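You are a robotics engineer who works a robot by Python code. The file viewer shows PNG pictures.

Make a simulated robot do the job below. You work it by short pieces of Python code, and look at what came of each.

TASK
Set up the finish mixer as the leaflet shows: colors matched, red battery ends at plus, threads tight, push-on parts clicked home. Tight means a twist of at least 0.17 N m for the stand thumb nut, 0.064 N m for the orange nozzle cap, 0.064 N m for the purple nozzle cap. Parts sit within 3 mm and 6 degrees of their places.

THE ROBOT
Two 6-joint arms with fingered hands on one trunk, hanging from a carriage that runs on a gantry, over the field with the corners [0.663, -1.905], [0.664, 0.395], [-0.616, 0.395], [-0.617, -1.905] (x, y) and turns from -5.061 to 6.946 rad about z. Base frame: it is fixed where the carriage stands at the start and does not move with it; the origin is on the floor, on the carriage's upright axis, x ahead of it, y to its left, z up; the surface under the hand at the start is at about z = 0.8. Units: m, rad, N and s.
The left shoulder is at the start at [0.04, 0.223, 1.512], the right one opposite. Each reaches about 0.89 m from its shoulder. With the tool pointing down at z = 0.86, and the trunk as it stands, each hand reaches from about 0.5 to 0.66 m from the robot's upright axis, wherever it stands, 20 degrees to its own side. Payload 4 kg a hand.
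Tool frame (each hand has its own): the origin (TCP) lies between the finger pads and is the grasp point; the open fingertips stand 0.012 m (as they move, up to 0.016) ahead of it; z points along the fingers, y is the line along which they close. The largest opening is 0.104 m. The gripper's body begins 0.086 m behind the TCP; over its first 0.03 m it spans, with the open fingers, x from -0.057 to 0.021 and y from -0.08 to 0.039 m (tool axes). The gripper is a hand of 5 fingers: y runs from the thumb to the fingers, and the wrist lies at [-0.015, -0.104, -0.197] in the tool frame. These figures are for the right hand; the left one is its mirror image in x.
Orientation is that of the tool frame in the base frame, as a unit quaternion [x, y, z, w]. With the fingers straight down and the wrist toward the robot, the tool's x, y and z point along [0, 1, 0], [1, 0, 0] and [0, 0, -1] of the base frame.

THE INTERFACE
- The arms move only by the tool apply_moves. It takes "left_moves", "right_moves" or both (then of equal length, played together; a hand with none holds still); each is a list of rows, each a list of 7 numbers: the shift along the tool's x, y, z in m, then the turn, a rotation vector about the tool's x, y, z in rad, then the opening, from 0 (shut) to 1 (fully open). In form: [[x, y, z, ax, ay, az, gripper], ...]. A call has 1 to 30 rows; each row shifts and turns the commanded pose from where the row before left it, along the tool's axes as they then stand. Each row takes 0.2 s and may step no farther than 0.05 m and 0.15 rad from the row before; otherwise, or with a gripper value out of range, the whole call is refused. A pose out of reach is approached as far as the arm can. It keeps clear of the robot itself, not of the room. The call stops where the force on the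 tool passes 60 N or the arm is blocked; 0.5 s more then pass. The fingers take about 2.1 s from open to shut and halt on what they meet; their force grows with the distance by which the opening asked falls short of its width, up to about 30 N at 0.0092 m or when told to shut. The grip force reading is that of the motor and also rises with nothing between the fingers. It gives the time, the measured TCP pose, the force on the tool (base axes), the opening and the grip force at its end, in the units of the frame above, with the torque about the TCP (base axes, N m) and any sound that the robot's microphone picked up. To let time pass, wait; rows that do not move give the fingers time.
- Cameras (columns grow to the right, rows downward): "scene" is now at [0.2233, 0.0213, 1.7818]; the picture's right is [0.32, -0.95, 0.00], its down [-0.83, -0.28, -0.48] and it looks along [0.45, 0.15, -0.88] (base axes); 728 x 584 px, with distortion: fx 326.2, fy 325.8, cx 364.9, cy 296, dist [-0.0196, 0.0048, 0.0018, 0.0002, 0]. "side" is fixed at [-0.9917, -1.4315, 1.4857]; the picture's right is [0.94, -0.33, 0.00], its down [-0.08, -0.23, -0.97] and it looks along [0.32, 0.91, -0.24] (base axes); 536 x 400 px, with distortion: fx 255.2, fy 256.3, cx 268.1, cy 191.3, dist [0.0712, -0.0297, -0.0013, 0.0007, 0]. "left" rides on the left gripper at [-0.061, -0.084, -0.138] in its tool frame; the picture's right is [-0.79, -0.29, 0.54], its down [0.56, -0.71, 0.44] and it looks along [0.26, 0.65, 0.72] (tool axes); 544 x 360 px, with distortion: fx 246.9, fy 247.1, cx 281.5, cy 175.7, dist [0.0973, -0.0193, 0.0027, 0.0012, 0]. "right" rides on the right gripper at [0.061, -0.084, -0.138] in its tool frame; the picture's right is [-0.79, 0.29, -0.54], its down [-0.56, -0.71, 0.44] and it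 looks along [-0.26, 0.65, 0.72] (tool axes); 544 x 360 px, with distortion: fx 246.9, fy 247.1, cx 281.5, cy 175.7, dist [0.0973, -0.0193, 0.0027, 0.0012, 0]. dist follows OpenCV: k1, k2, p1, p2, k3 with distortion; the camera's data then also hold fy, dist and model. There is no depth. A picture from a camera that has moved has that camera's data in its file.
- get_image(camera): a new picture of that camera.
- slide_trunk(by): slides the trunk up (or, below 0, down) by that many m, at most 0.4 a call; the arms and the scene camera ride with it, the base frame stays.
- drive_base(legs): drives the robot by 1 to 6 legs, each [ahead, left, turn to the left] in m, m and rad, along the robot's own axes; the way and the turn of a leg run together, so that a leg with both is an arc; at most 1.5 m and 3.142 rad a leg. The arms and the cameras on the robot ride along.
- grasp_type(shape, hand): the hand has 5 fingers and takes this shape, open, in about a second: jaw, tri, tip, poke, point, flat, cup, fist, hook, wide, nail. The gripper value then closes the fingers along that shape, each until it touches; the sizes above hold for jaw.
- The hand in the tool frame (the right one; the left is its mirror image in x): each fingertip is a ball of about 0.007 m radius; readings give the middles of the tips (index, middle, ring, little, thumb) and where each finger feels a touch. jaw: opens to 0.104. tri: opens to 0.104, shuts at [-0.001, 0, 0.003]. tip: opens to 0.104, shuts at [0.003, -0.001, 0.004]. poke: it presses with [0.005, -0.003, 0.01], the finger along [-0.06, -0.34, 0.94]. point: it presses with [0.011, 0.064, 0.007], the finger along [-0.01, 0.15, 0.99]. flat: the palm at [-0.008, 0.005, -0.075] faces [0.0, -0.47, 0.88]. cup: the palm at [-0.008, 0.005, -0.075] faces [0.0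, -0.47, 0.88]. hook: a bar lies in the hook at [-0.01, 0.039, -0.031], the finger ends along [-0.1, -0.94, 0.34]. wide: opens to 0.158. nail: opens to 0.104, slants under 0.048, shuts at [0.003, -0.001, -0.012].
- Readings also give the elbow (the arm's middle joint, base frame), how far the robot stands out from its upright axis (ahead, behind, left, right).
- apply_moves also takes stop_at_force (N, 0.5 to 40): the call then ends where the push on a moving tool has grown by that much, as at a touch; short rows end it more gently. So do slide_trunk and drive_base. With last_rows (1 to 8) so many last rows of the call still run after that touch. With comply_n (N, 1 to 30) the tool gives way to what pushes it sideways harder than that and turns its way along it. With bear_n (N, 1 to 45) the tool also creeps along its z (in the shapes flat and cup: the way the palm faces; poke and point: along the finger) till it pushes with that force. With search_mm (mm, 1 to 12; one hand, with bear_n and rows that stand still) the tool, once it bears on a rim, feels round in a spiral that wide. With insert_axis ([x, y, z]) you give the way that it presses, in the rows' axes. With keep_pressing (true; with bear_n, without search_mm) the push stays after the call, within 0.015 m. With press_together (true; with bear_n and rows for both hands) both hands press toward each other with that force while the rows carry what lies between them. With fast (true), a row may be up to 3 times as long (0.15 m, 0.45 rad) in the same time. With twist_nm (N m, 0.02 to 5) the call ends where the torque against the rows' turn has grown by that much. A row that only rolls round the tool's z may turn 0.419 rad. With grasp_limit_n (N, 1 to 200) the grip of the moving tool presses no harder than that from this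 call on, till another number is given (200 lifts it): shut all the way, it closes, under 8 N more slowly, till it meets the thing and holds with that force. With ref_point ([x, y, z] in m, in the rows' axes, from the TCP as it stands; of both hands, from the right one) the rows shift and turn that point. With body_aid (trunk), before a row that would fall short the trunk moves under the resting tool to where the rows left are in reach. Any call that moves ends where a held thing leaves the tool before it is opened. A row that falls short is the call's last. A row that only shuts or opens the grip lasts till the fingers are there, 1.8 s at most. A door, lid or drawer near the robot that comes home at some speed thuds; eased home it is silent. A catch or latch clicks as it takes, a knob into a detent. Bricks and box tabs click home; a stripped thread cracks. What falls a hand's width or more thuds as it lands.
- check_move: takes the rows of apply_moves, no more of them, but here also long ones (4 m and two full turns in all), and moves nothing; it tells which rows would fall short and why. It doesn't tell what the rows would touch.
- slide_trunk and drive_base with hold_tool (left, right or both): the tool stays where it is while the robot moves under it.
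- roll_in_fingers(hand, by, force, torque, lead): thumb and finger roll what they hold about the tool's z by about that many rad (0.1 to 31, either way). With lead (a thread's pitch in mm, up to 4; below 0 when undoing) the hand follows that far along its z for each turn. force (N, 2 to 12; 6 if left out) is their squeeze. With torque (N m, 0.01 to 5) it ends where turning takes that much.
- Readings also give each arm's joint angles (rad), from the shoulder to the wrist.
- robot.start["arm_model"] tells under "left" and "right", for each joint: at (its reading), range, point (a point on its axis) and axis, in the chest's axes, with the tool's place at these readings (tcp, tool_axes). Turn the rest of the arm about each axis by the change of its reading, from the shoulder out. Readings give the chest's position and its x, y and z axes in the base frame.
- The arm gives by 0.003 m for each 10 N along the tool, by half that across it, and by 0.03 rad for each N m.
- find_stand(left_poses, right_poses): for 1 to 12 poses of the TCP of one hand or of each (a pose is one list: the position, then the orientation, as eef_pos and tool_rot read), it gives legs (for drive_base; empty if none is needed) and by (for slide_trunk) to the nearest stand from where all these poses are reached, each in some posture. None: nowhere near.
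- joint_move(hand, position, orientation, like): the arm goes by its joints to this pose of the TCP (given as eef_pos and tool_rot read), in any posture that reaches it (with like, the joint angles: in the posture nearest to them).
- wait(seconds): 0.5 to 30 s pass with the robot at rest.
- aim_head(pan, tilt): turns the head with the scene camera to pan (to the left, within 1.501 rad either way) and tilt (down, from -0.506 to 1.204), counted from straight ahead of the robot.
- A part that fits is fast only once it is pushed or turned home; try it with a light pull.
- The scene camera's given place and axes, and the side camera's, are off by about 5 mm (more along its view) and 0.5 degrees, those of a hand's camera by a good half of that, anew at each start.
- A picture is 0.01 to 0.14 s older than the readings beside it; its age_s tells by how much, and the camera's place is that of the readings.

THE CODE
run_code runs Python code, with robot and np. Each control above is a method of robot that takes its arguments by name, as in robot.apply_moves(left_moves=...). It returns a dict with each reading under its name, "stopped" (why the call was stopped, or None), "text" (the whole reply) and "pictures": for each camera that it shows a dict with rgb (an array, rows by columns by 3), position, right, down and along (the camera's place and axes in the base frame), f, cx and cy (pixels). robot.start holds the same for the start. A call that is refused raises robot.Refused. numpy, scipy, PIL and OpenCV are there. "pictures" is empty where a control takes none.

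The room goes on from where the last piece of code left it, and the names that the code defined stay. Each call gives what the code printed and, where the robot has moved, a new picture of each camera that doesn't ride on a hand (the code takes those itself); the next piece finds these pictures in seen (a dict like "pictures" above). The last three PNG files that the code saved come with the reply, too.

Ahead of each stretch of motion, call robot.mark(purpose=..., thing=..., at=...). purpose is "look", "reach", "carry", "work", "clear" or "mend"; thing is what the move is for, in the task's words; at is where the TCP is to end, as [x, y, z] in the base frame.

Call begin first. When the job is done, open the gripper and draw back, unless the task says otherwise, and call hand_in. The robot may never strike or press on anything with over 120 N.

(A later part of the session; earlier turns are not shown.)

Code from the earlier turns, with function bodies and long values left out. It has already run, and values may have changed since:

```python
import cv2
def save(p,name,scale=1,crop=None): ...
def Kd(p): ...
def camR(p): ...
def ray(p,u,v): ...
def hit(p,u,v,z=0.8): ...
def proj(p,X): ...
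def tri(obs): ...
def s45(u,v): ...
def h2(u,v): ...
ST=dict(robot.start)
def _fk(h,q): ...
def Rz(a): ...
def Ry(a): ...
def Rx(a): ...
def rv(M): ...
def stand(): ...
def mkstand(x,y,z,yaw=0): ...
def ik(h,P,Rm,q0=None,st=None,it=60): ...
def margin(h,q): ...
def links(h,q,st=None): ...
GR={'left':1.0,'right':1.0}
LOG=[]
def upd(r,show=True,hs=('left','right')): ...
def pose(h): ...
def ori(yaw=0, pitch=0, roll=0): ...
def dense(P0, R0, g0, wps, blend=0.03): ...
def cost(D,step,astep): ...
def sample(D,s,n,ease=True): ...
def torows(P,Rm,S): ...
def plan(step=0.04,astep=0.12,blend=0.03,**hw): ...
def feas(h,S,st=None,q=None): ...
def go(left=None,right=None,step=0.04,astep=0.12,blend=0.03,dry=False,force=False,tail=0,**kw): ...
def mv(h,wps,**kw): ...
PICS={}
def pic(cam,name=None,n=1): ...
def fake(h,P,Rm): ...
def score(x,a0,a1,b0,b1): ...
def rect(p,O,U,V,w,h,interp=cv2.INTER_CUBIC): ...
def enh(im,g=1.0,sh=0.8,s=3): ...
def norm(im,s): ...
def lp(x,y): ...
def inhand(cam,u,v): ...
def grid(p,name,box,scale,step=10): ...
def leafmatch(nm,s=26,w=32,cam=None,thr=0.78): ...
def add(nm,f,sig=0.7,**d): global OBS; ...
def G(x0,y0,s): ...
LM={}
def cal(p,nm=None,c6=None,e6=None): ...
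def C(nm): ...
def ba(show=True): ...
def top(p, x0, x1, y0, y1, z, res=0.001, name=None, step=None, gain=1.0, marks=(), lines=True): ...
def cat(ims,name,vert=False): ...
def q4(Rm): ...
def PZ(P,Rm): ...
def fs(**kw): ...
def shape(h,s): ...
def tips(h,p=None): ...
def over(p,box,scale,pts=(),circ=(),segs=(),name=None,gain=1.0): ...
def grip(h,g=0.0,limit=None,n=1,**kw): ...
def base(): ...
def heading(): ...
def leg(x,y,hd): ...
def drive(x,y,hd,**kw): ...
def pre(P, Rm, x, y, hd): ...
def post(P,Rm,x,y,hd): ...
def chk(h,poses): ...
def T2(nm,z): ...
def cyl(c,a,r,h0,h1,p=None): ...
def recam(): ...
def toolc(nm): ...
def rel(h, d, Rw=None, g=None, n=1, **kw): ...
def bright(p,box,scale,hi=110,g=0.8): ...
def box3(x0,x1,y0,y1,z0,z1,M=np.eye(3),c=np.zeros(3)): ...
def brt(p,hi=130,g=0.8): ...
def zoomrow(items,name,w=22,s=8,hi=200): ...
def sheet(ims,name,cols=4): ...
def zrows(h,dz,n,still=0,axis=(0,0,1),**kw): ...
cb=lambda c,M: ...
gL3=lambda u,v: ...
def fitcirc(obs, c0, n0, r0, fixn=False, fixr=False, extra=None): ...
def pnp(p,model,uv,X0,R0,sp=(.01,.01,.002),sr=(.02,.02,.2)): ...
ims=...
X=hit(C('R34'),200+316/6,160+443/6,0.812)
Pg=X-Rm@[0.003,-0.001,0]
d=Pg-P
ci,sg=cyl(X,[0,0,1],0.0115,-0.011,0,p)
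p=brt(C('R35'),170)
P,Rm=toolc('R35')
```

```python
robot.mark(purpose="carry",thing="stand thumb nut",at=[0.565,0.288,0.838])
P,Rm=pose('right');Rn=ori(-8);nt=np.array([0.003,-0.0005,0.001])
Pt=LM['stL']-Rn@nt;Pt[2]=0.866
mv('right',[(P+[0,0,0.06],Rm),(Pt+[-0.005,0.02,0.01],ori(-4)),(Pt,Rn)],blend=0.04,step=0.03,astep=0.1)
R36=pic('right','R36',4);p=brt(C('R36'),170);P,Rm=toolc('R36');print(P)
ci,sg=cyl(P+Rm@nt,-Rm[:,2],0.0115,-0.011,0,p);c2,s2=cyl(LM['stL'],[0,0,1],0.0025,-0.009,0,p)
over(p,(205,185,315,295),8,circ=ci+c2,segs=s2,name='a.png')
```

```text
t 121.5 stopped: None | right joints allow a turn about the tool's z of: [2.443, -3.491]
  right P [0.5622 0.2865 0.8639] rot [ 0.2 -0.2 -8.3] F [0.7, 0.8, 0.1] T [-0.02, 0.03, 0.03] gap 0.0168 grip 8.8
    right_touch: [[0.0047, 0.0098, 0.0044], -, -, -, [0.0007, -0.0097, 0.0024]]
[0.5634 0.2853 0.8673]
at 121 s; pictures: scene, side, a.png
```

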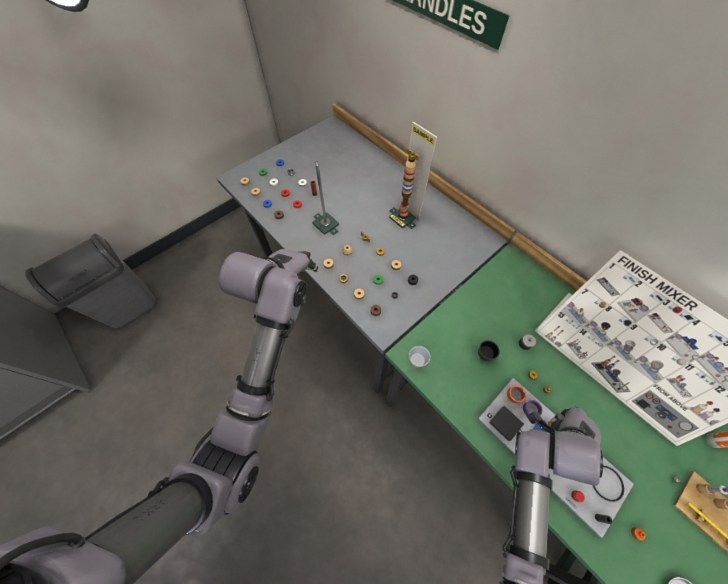

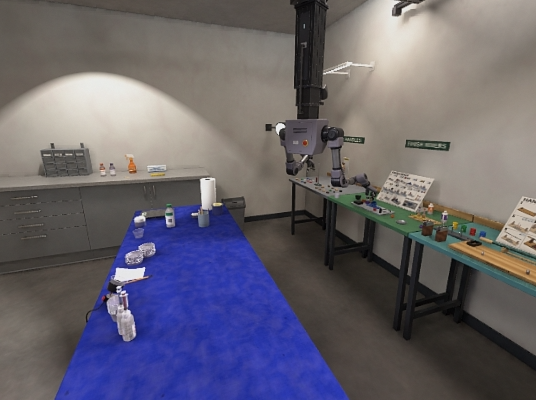

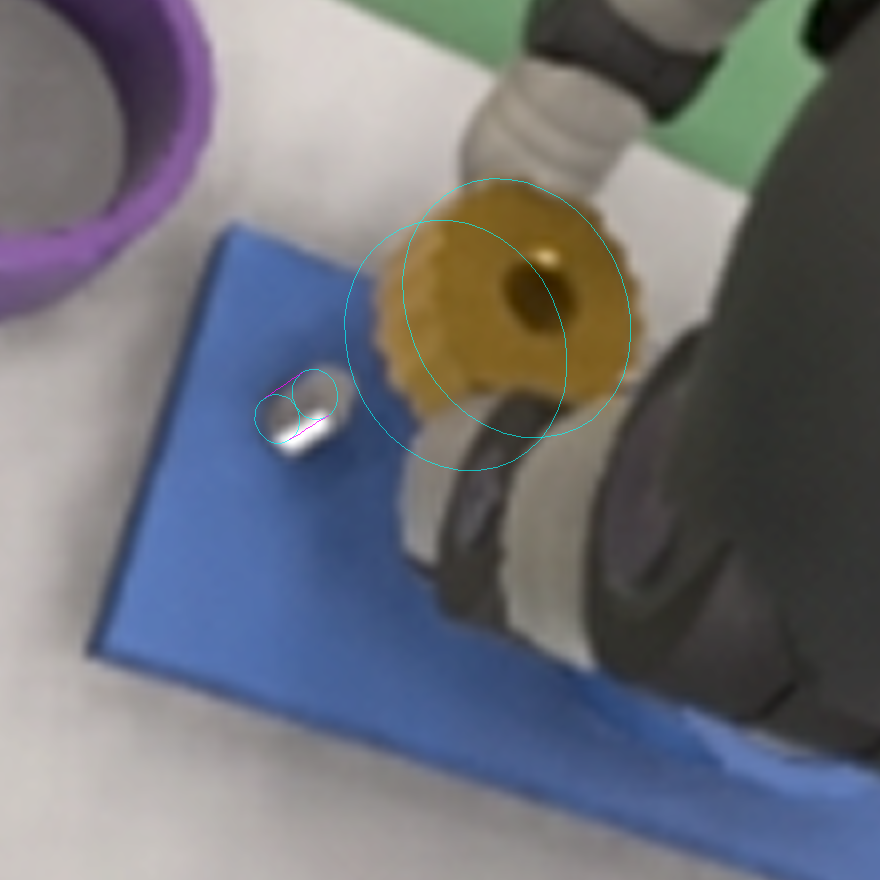

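```python
nt=np.array([0.0026,0.0,-0.001])
def zavg(nm):
    # camera with its height averaged with the TCP reading
    p=C(nm);P,Rm=toolc(nm);dz=(PICS[nm]['tool'][0][2]-P[2])/2
    p['position']=p['position']+[0,0,dz];return p,P+[0,0,dz],Rm
p,P,Rm=zavg('R36');X=hit(p,205+325/8,185+392/8,0.8287);d=X-(P+Rm@nt);print(X,P,d)
rel('right',[d[0],d[1],0.845-P[2]],n=3)
rel('right',[0,0,-0.013],n=6,stop_at_force=2)
R37=pic('right','R37',4);p,P,Rm=zavg('R37');p=brt(p,170);print(P)
ci,sg=cyl(P+Rm@nt,-Rm[:,2],0.0115,-0.012,0,p);c2,s2=cyl(LM['stL'],[0,0,1],0.0025,-0.009,0,p)
over(p,(205,165,315,275),7,circ=ci+c2,segs=s2,name='a.png')
```

```text
[0.5651 0.2904 0.8287] [0.5634 0.2853 0.8656] [ 0.0014  0.0026 -0.0379]
t 122.6 stopped: None | right joints allow a turn about the tool's z of: [2.269, -2.793]
  right P [0.5642 0.2883 0.8453] rot [ 0.2 -0.2 -8.3] F [-0.5, -0.5, -0.1] T [-0.01, 0.0, 0.01] gap 0.0168 grip 8.5
    right_touch: [[0.0061, 0.0113, 0.0036], -, -, -, [0.0022, -0.0103, 0.0032]]
t 124.2 stopped: stopped in row 5 (right hand): the force on the tool changed by as much as was asked; the commanded pose now lies on the row's line, as far along as the tool got | right joints allow a turn about the tool's z of: [2.094, -2.618] | stopped in row 5 (right hand): the force on the tool changed by as much as was asked; the commanded pose now lies on the row's line, as far along as the tool got
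  right P [0.565  0.2885 0.8359] rot [ 0.1 -0.2 -8.3] F [1.5, -0.1, -1.2] T [0.01, 0.02, -0.01] gap 0.0158 grip 9.0
    right_touch: [[0.0045, 0.0097, 0.0048], -, -, -, [0.0006, -0.0111, 0.0034]]
[0.5648 0.2883 0.8363]
at 124 s; pictures: scene, side, a.png
```

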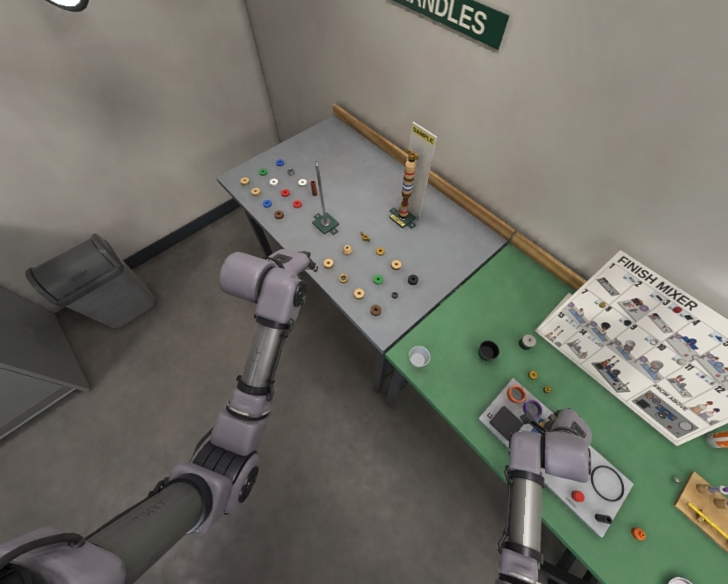

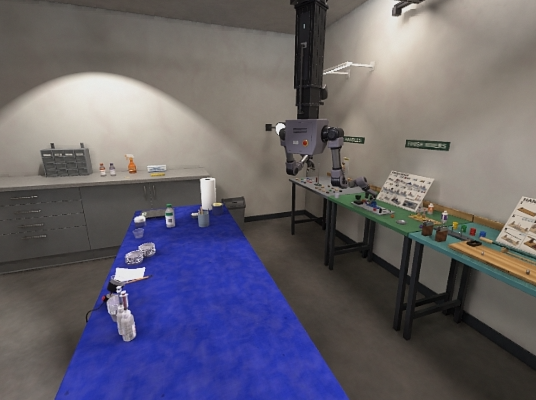

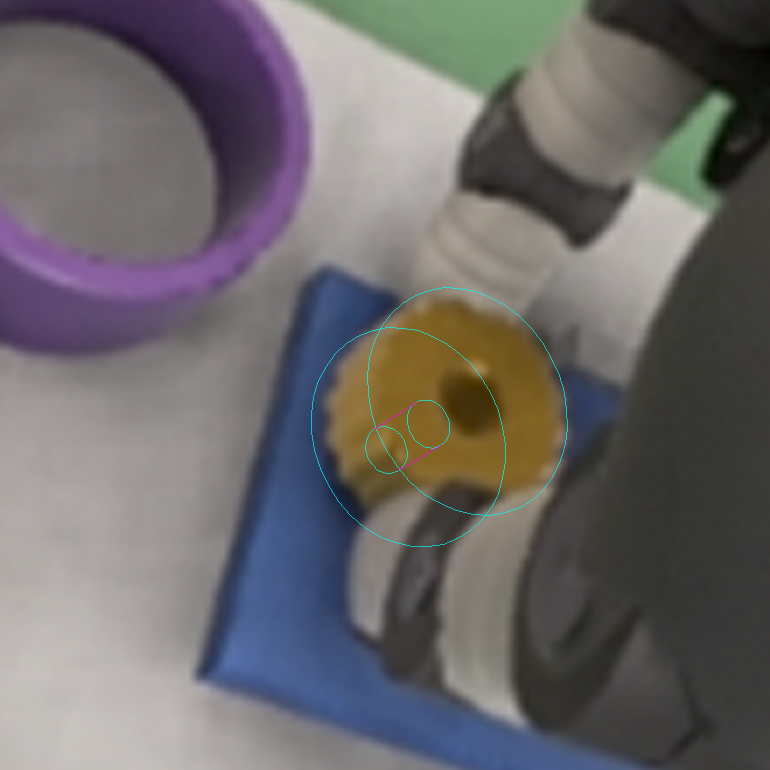

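```python
robot.mark(purpose="work",thing="stand thumb nut",at=[0.565,0.2885,0.832])
r=upd(robot.roll_in_fingers(hand='right',by=13,force=8,torque=0.22,lead=1.5),hs=('right',));print(ST['right_fingertips'])
R38=pic('right','R38',3);p,P,Rm=zavg('R38');p=brt(p,170);print(P)
over(p,(205,165,315,275),6,name='a.png')
```

```text
t 151.5 stopped: the grip shut on nothing | fingers rolled: 1.047 | strokes: 2 | stopped: the grip shut on nothing
  right P [0.5702 0.2899 0.8493] rot [  -0.6   -1.7 -135.8] F [-0.1, 0.1, 0.4] T [0.02, 0.0, -0.01] gap 0.0 grip 7.8
    right_mean force: [0.03, -0.01, 0.06]
[[0.0065, 0.0011, 0.0046], [-0.0093, -0.0036, -0.0476], [-0.026, -0.0071, -0.0548], [-0.0422, -0.0093, -0.0616], [-0.0022, -0.0065, 0.0039]]
[0.5695 0.2898 0.8499]
at 153 s; pictures: scene, side, a.png
```

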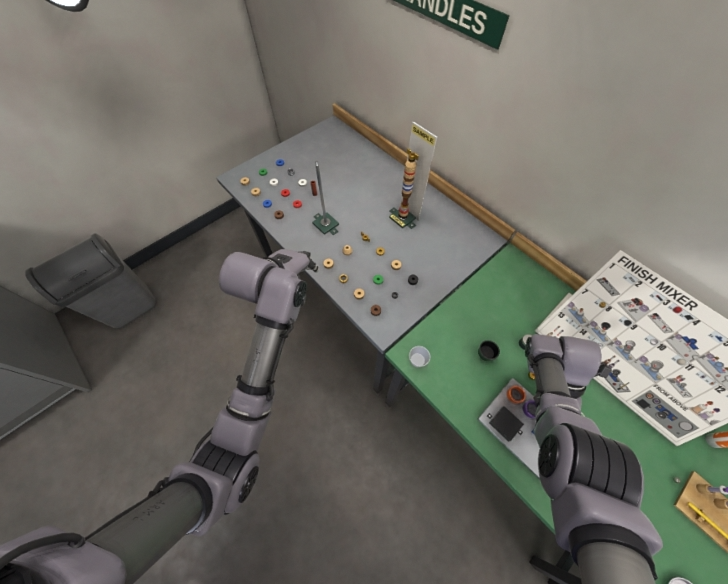

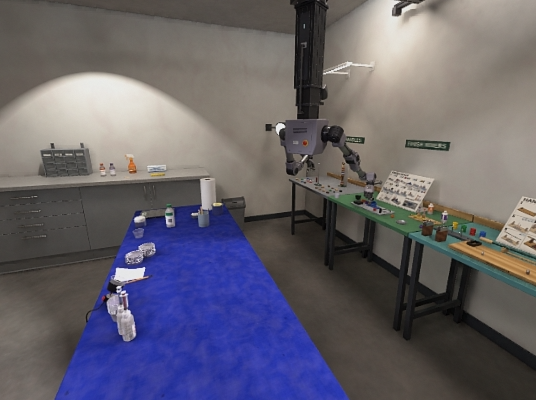

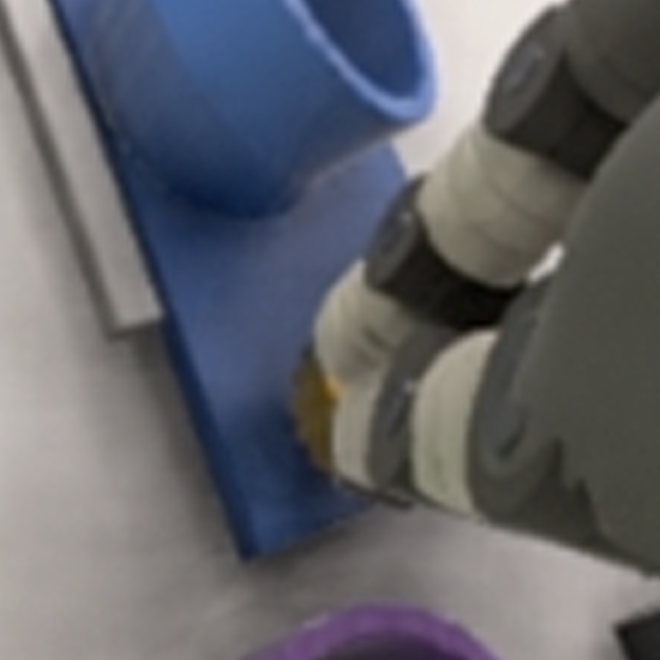

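```python
print(LOG[-1]['text'])
S11=pic('scene','S11',4);save(R38,'a.png',2)
P,Rm=pose('right')
rows,Ss=plan(0.04,0.14,0.03,right=[(P+[0,0,0.025],ori(-120),0.2),(np.array([0.565,0.288,0.876]),ori(-50),0.3),(np.array([0.566,0.288,0.872]),ori(25),0.3)])
print(len(rows['right']),feas('right',Ss['right']))
```

```text
t: 151.5
left_eef_pos: [0.3117, 0.8947, 1.0304]
left_tool_rot: [0.504, 0.864, -0.002, -0.002]
left_ft_force: [0.2, -0.2, 0.2]
left_mean force: [-0.09, -0.28, -0.23]
left_wrist_torque: [-0.01, -0.03, -0.02]
left_finger_gap: 0.104
left_grip_force: 0.2
left_shape: jaw
left_fingertips: [[-0.011, 0.0577, 0.0036], [0.0097, 0.0595, 0.0043], [0.0312, 0.059, -0.0002], [0.0548, 0.0545, -0.0179], [-0.0002, -0.0592, 0.0024]]
left_joint angles: [0.246, 0.03, 0.0, 1.857, 0.024, -1.463, 0.014]
left_elbow: [-0.0001, 0.6644, 1.096]
right_eef_pos: [0.5702, 0.2899, 0.8493]
right_tool_rot: [0.921, -0.389, 0.005, 0.011]
right_ft_force: [-0.1, 0.1, 0.4]
right_mean force: [0.03, -0.01, 0.06]
right_wrist_torque: [0.02, 0.0, -0.01]
right_finger_gap: 0.0
right_grip_force: 7.8
right_shape: tip
right_fingertips: [[0.0065, 0.0011, 0.0046], [-0.0093, -0.0036, -0.0476], [-0.026, -0.0071, -0.0548], [-0.0422, -0.0093, -0.0616], [-0.0022, -0.0065, 0.0039]]
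right_joint angles: [0.869, 0.066, 0.0, 0.134, -0.169, -1.632, 2.864]
right_elbow: [0.3769, 0.3295, 1.2245]
trunk travel left (down, up): [-0.596, 0.204]
robot x, y, heading: [-0.0257, 0.3906, 0.508]
stands out: [0.62, 0.094, 0.342, 0.421]
chest position: [-0.0236, 0.3875, 1.4225]
chest axes: [[0.8732, 0.4873, 0.0], [-0.4873, 0.8732, 0.0], [0.0, 0.0, 1.0]]
head pan, tilt: [0.325, 1.07]
fingers rolled: 1.047
strokes: 2
stopped: the grip shut on nothing
22 {'err': 0.0002, 'marg': 0.15, 'sing': np.float64(0.94), 'dq': np.float64(0.28), 'q': array([-0.06,  0.28,  0.  ,  1.64,  0.21, -0.94,  0.12])}
at 156 s; pictures: a.png
```

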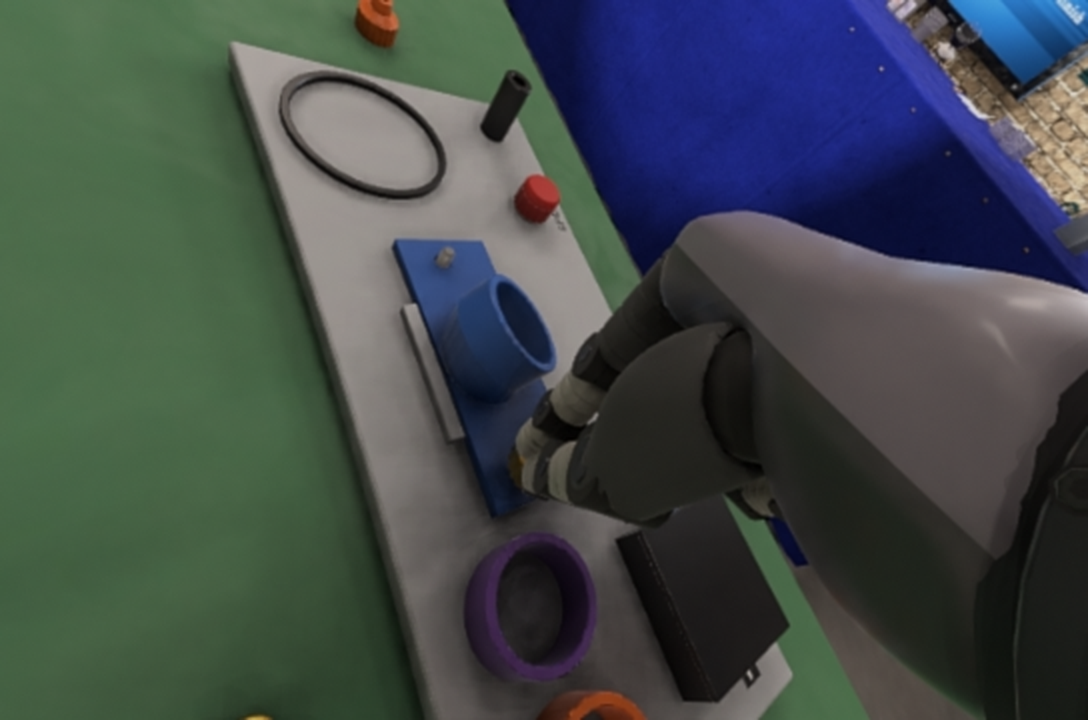

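```python
robot.mark(purpose="mend",thing="stand thumb nut",at=[0.566,0.288,0.833])
Rn=ori(25);Pt=np.array([0.5652,0.2906,0])-Rn@[0.003,-0.0005,0];Pt[2]=0.866
mv('right',[(P+[0,0,0.022],ori(-125),0.05),(np.array([0.566,0.289,0.876]),ori(-50),0.2),(Pt,Rn,0.29)],astep=0.14)
R39=pic('right','R39',4);p,P,Rm=zavg('R39');p=brt(p,170);print(P,ST['right_fingertips'])
ci,sg=cyl([0.5652,0.2906,0.82],[0,0,1],0.011,0,0.012,p)
over(p,(195,185,305,295),7,circ=ci,name='a.png')
```

```text
t 161.7 stopped: None | right joints allow a turn about the tool's z of: [2.967, -2.618]
  right P [0.565  0.2871 0.8663] rot [ 0.2 -0.2 24.9] F [-0.1, 0.3, -0.1] T [-0.02, -0.03, 0.03] gap 0.0292 grip 0.1
[0.567  0.2877 0.8666] [[0.0072, 0.0208, 0.0042], [-0.0102, -0.0044, -0.0471], [-0.026, -0.0071, -0.0548], [-0.0421, -0.0108, -0.0618], [-0.0006, -0.0223, 0.0029]]
at 162 s; pictures: scene, side, a.png
```

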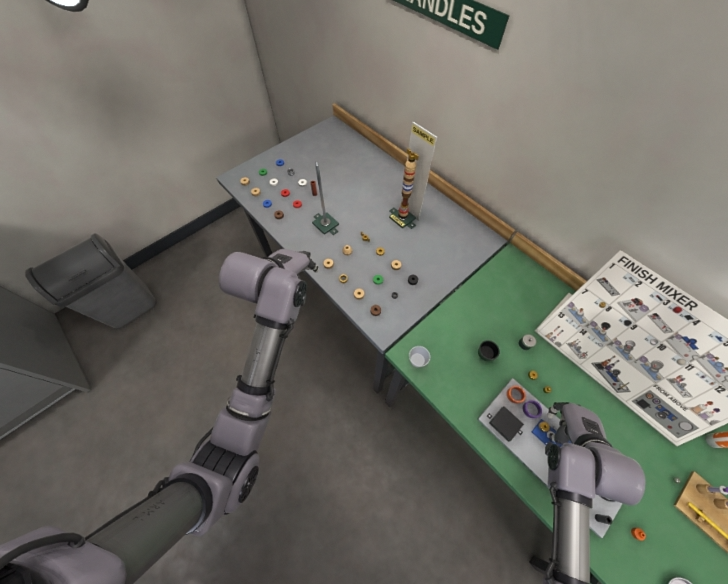

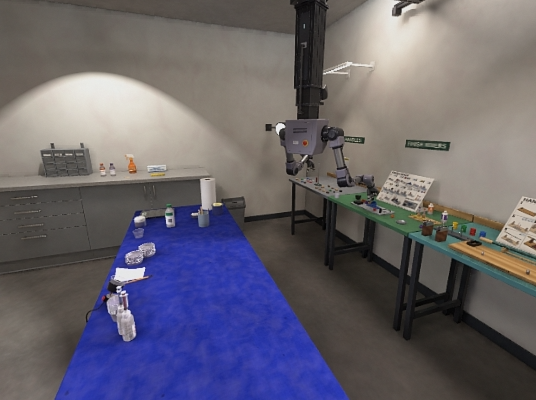

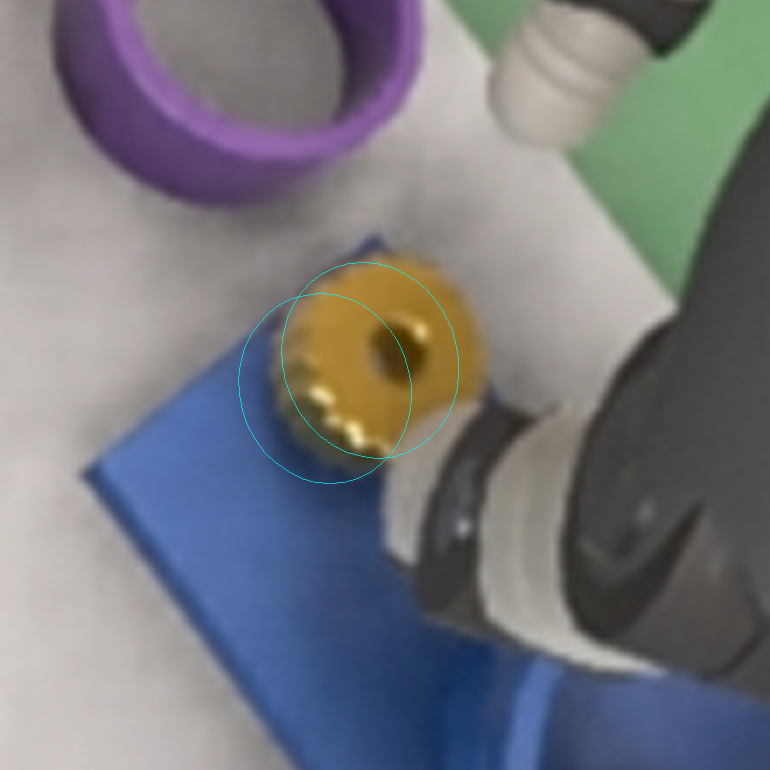

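```python
def turn(h,ang,ref,n,g=None,dz=0,show=True,pre_rows=(),post_rows=(),**kw):
    g=GR[h] if g is None else g
    rows=[list(x) for x in pre_rows]+[[0,0,dz/n,0,0,ang/n,g]]*n+[list(x) for x in post_rows]
    r=robot.apply_moves(**{h+'_moves':rows},ref_point=[float(x) for x in ref],**kw)
    upd(r,show=show,hs=(h,));GR[h]=g if r['stopped'] else rows[-1][6];return r
robot.mark(purpose="work",thing="stand thumb nut",at=[0.566,0.288,0.8335])
Rn=ori(32);ref=np.array([0.003,-0.0005,0]);Pt=np.array([0.5652,0.2906,0])-Rn@ref;Pt[2]=0.8338
Pn=(pose('right')[0]+toolc('R39')[0])/2
rel('right',Pt-Pn,Rw=Rz(np.radians(7)),n=4,g=0.27,stop_at_force=4)
grip('right',0.0,limit=8,n=2)
turn('right',1.35,ref,9,dz=0.0005,twist_nm=0.15)
print(ST['right_fingertips'][0],ST['right_fingertips'][4])
R40=pic('right','R40',2);bright(R40,(190,150,330,290),5,170).save('a.png')
```

```text
t 163.4 stopped: None | right joints allow a turn about the tool's z of: [2.793, -1.745]
  right P [0.5658 0.2878 0.8329] rot [ 0.  -0.2 31.8] F [0.7, -2.8, 2.5] T [0.05, -0.03, -0.08] gap 0.0279 grip 0.0
    right_touch: [[0.0131, 0.0242, 0.001], -, -, -, -]
t 165.0 stopped: None | right joints allow a turn about the tool's z of: [2.793, -1.745]
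  right P [0.5649 0.2892 0.8328] rot [ 0.2 -0.2 31.8] F [-1.6, -0.3, -0.2] T [-0.03, -0.01, -0.01] gap 0.0178 grip 7.9
    right_mean force: [-0.57, -0.46, 0.56]
    right_touch: [[0.0052, 0.0101, 0.0038], -, -, -, [-0.0005, -0.0115, 0.003]]
   tips [[0.0062, 0.0136, 0.0042], [-0.0101, -0.0037, -0.0533]] [-0.0011, -0.0172, 0.0029]
t 167.4 stopped: None | right joints allow a turn about the tool's z of: [1.396, -3.142]
  right P [0.5627 0.2869 0.8324] rot [  0.1  -0.2 -45.6] F [-2.2, -2.5, -0.3] T [-0.01, 0.0, 0.05] gap 0.0165 grip 8.1
    right_touch: [[0.0065, 0.0092, 0.0033], -, -, -, [0.0001, -0.0112, 0.0036]]
[0.0062, 0.0136, 0.0042] [-0.0023, -0.0167, 0.0033]
at 167 s; pictures: scene, side, a.png
```

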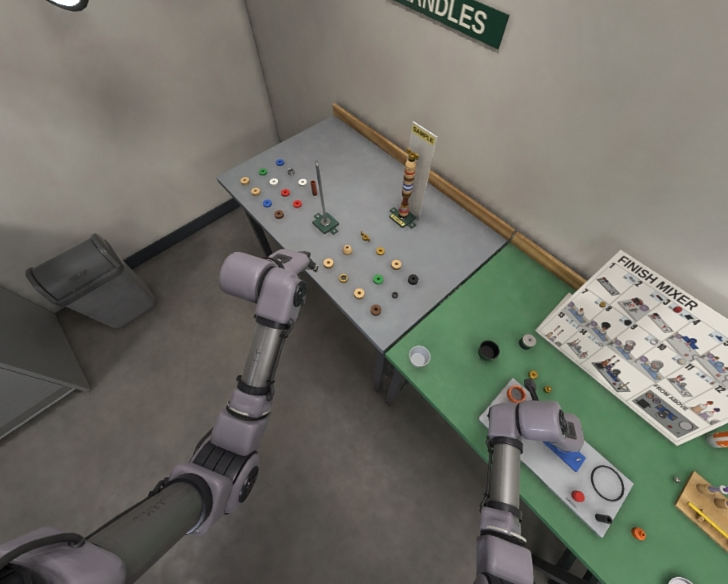

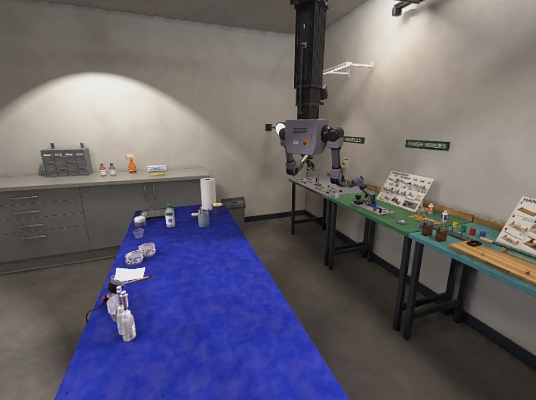

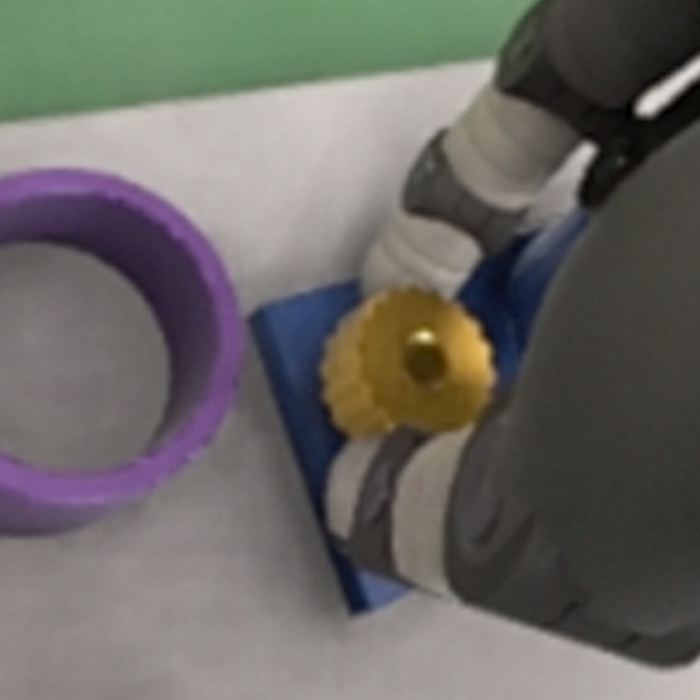

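```python
def yawof(h): 
    Rm=pose(h)[1];return float(np.degrees(np.arctan2(Rm[1,1],Rm[0,1])))
def stroke(h,y0,y1,ref,gopen,limit,twist,step=0.3,show=True):
    back=np.radians(y0-yawof(h));nb=int(np.ceil(abs(back)/0.4));fw=np.radians(y0-y1);nf=int(np.ceil(fw/step))
    rows=[[0,0,0,0,0,0,gopen]]+[[0,0,0,0,0,-back/nb,gopen]]*nb+[[0,0,0,0,0,0,0]]*2
    r=upd(robot.apply_moves(**{h+'_moves':rows},ref_point=[float(x) for x in ref],grasp_limit_n=limit),show=False);GR[h]=0
    a=(ST[h+'_finger_gap'],ST[h+'_grip_force'],ST[h+'_ft_force'],r['stopped'])
    r=upd(robot.apply_moves(**{h+'_moves':[[0,0,0,0,0,fw/nf,0]]*nf},ref_point=[float(x) for x in ref],twist_nm=twist),show=False)
    print('t',r['t'],'closed',a,'| end yaw %.0f'%yawof(h),pose(h)[0],'F',ST[h+'_ft_force'],'T',ST[h+'_wrist_torque'],'gap',ST[h+'_finger_gap'],ST[h+'_grip_force'],'stop:',r['stopped'],[l for l in r['text'].split('\n') if 'heard' in l])
    return r
ims=[]
for i in range(3):
    r=stroke('right',24,-48,ref,0.25,8,0.12)
    ims.append(bright(pic('right'),(225,180,305,260),6,170))
    if r['stopped'] or abs(ST['right_wrist_torque'][2])>0.1 or ST['right_finger_gap']<0.012: break
cat([bright(R40,(225,180,305,260),6,170)]+ims,'a.png')
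```

```text
t 172.8 closed (0.0178, 8.0, [-2.2, -1.6, 1.6], None) | end yaw -48 [0.5629 0.2887 0.8334] F [-1.6, -1.9, 0.3] T [-0.02, -0.01, 0.01] gap 0.0168 7.8 stop: None []
t 178.1 closed (0.0186, 7.7, [-1.8, 1.0, 0.3], None) | end yaw -49 [0.563  0.2876 0.831 ] F [-2.3, -0.5, 0.3] T [-0.04, -0.03, 0.05] gap 0.0172 7.4 stop: None []
t 183.5 closed (0.018, 8.0, [-2.6, 0.4, 1.1], None) | end yaw -48 [0.5631 0.2885 0.8315] F [-0.7, 0.7, 0.4] T [-0.03, 0.0, 0.07] gap 0.0159 7.8 stop: None []
at 183 s; pictures: scene, side, a.png
```

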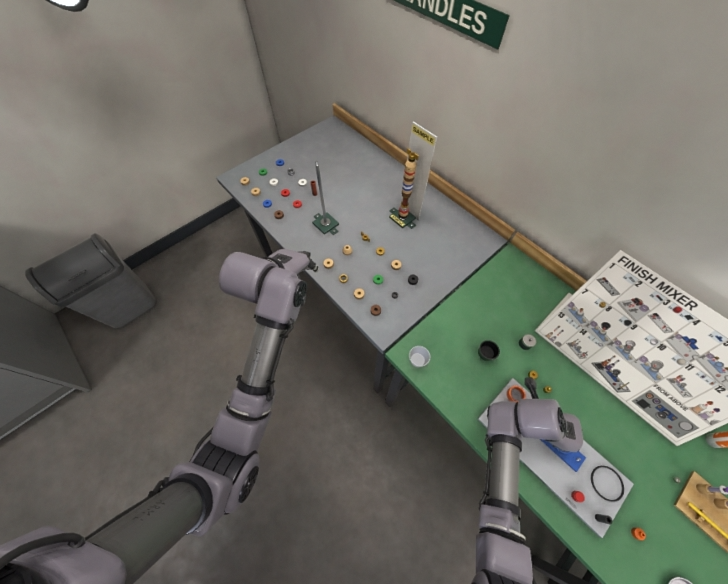

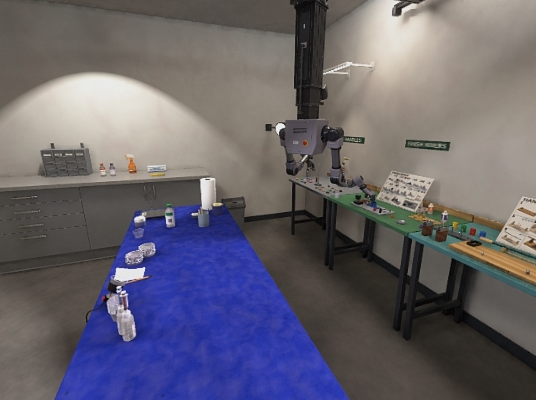

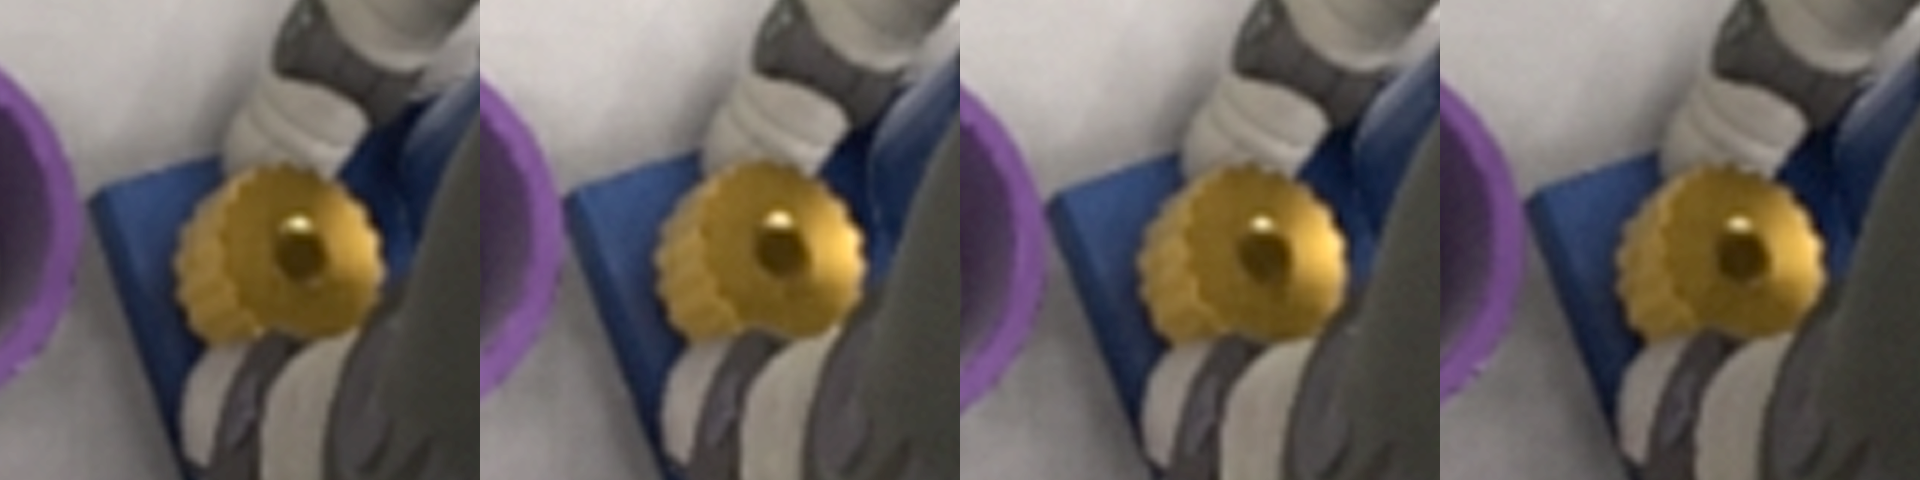

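```python
R41=pic('right','R41',8)
p=brt(C('R41'),170)
SC=[np.array(x) for x in([0.5818,0.3036,0.82],[0.537,0.3022,0.82])]
ci=[([0.5652,0.2906,z],0.011,[0,0,1]) for z in(0.82,0.832)]
over(p,(225,185,305,285),10,circ=ci,pts=SC+[[0.5652,0.2906,z] for z in(0.828,0.832,0.836)],name='a.png')
r=upd(robot.wait(seconds=0.5),hs=('right',))
```

```text
t 184.0 stopped: None | 
  right P [0.5631 0.2885 0.8314] rot [  0.3  -0.3 -47.5] F [0.3, 0.2, -0.6] T [-0.02, -0.03, 0.03] gap 0.0159 grip 8.1
    right_mean force: [-0.32, -0.09, 0.18]
    right_touch: [[0.0061, 0.0086, 0.0037], -, -, -, [-0.0006, -0.0111, 0.0035]]
at 184 s; pictures: scene, side, a.png
```

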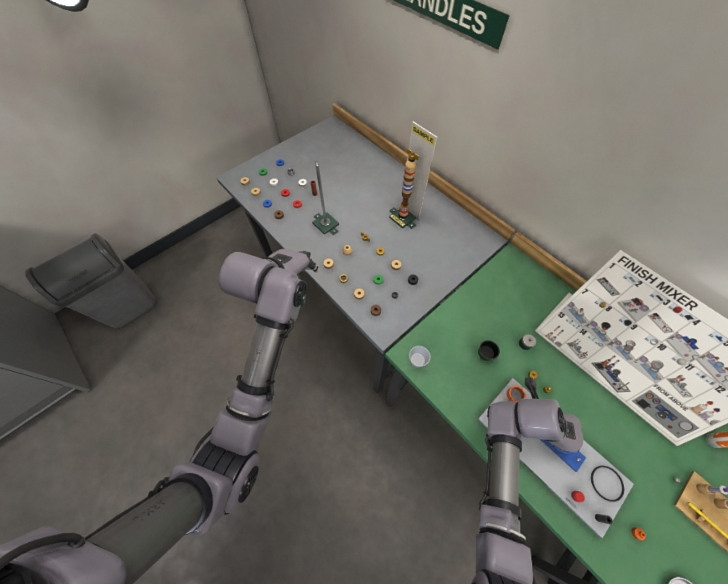

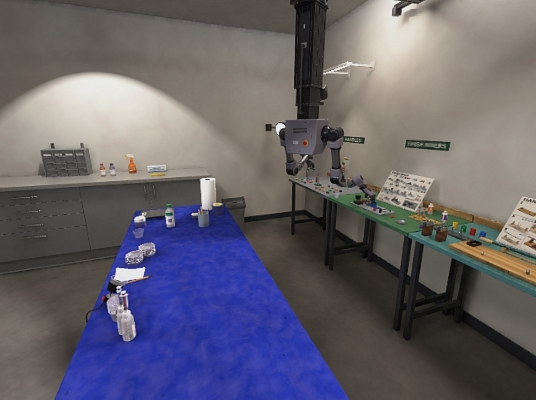

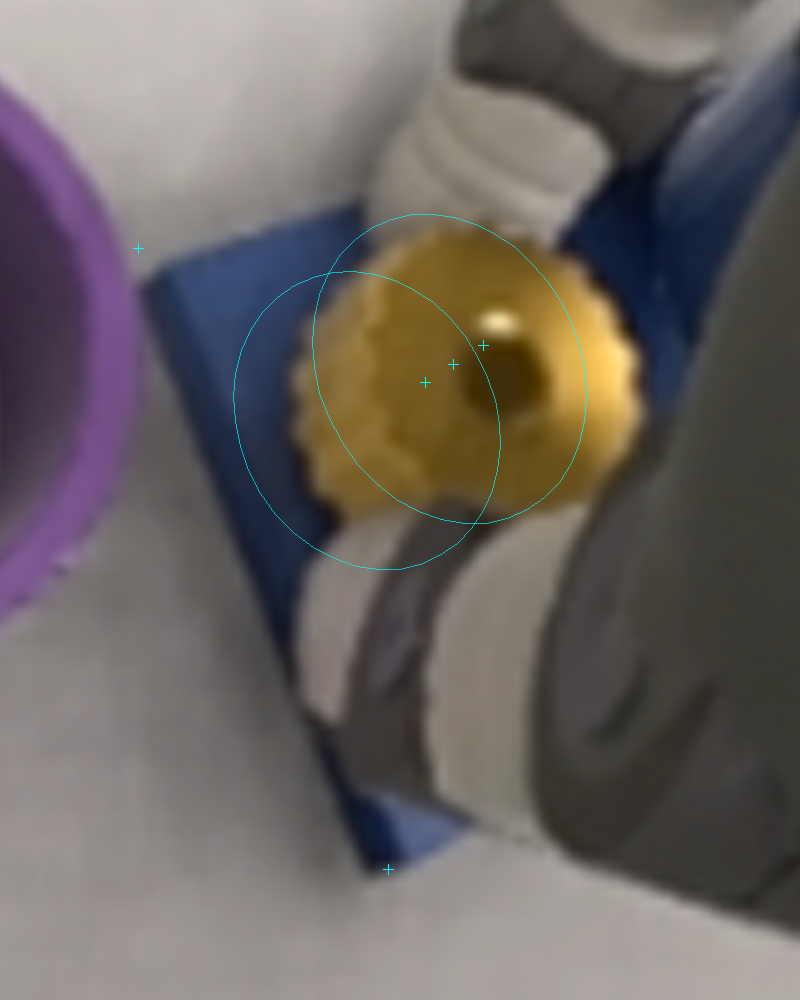

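```python
def track(p0,p1,uv,w=6,s=8):
    up=4
    def pr(p,c,r): 
        return cv2.cvtColor(np.array(grid(p,None,(c[0]-r,c[1]-r,c[0]+r,c[1]+r),up)),cv2.COLOR_RGB2LAB).astype(np.float32)
    c=cv2.matchTemplate(pr(p1,uv,w+s),pr(p0,uv,w),cv2.TM_CCOEFF_NORMED);j,i=np.unravel_index(c.argmax(),c.shape)
    return np.array([i/up-s,j/up-s])
ims=[]
for i in range(4):
    r=stroke('right',24,-48,ref,0.25,8,0.12)
    q=pic('right',n=3);ims.append(bright(q,(225,185,305,285),5,170))
    a=track(R41,q,(275,222),w=8);b=(track(R41,q,(241,213))+track(R41,q,(264,271)))/2;print('   nut-stand px',a-b,'mm down %.1f'%(-(a-b)@np.array([0.75,-0.47])/0.78))
    if r['stopped'] or abs(ST['right_wrist_torque'][2])>0.11 or ST['right_finger_gap']<0.012: break
cat(ims,'a.png')
```

```text
t 189.5 closed (0.0187, 3.5, [-1.4, -0.5, 0.8], None) | end yaw -48 [0.5626 0.2899 0.8323] F [-0.4, -2.8, -1.1] T [-0.04, -0.01, -0.04] gap 0.0178 8.5 stop: None []
   nut-stand px [-0.375 -0.25 ] mm down 0.2
t 194.5 closed (0.0185, 3.9, [-0.9, -0.5, 0.9], None) | end yaw -48 [0.5631 0.2882 0.8324] F [1.1, -0.3, 0.9] T [0.03, -0.04, 0.04] gap 0.0185 7.9 stop: None []
   nut-stand px [-0.875 -0.375] mm down 0.6
t 199.6 closed (0.0206, 4.1, [-1.4, -0.8, 1.3], None) | end yaw -48 [0.5642 0.2898 0.8322] F [1.2, -0.8, -0.6] T [-0.01, -0.01, 0.03] gap 0.0171 7.4 stop: None []
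   nut-stand px [-1.   -0.25] mm down 0.8
t 204.6 closed (0.0209, 4.1, [-1.2, 0.3, 0.3], None) | end yaw -48 [0.5623 0.2892 0.8318] F [0.6, -0.6, -1.1] T [0.0, 0.0, 0.03] gap 0.0182 7.8 stop: None []
   nut-stand px [-0.875 -0.125] mm down 0.8
at 205 s; pictures: scene, side, a.png
```

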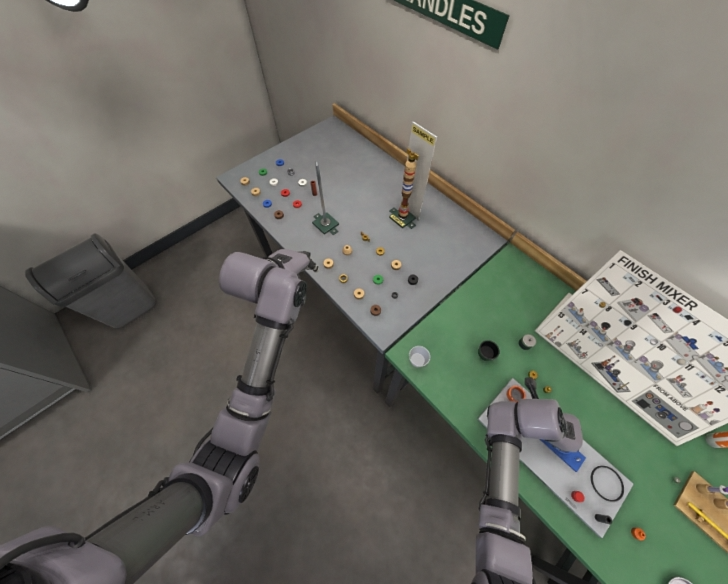

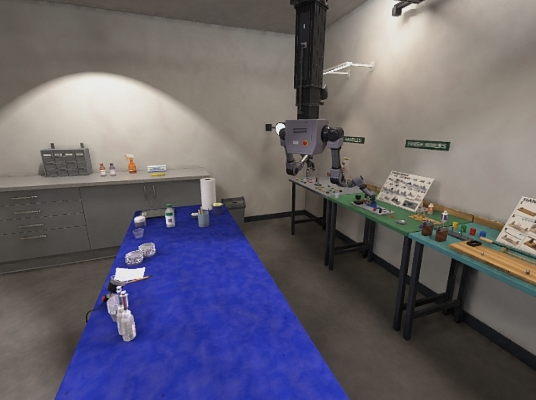

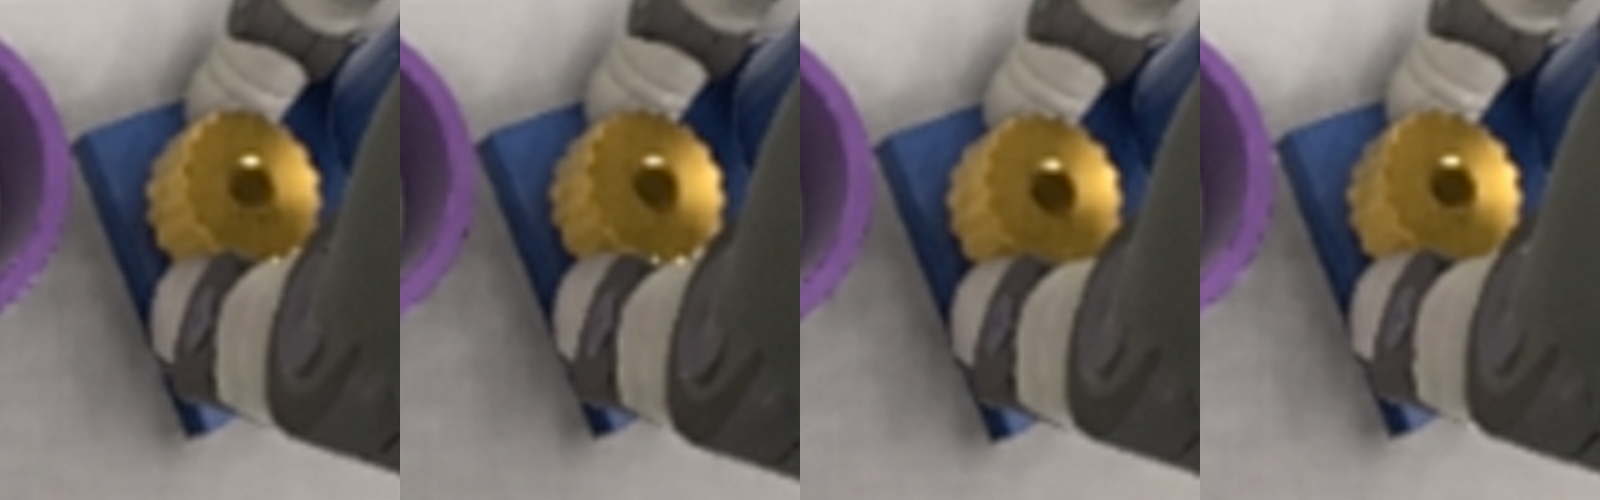

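```python
zrows('right',-0.002,2,3)
q=pic('right',n=3)
zrows('right',0.0035,2,3)
q2=pic('right',n=3)
for x in(q,q2):
    a=track(R41,x,(275,222),w=8);b=(track(R41,x,(241,213))+track(R41,x,(264,271)))/2;print(a,b,a-b)
cat([bright(q,(225,185,305,285),5,170),bright(q2,(225,185,305,285),5,170)],'a.png')
```

```text
t 205.7 stopped: None | right joints allow a turn about the tool's z of: [1.396, -3.316]
  right P [0.5626 0.2885 0.8342] rot [  0.3  -0.1 -47.7] F [2.3, -0.4, -2.6] T [-0.04, 0.01, 0.01] gap 0.0179 grip 7.7
    right_mean force: [0.53, -0.79, -1.44]
    right_touch: [[0.0058, 0.0103, 0.0045], -, -, -, [0.0017, -0.0112, 0.002]]
t 206.7 stopped: None | right joints allow a turn about the tool's z of: [1.396, -3.316]
  right P [0.5634 0.289  0.8316] rot [  0.3  -0.3 -47.9] F [-0.2, -1.5, 3.4] T [-0.01, -0.09, 0.04] gap 0.0186 grip 7.5
    right_mean force: [-0.86, -1.23, 3.65]
    right_touch: [[0.0065, 0.011, 0.0056], -, -, -, [0.0008, -0.0121, 0.0025]]
[-0.75 -0.25] [ 0.625 -0.125] [-1.375 -0.125]
[0.5  0.25] [1.25  0.625] [-0.75  -0.375]
at 207 s; pictures: scene, side, a.png
```

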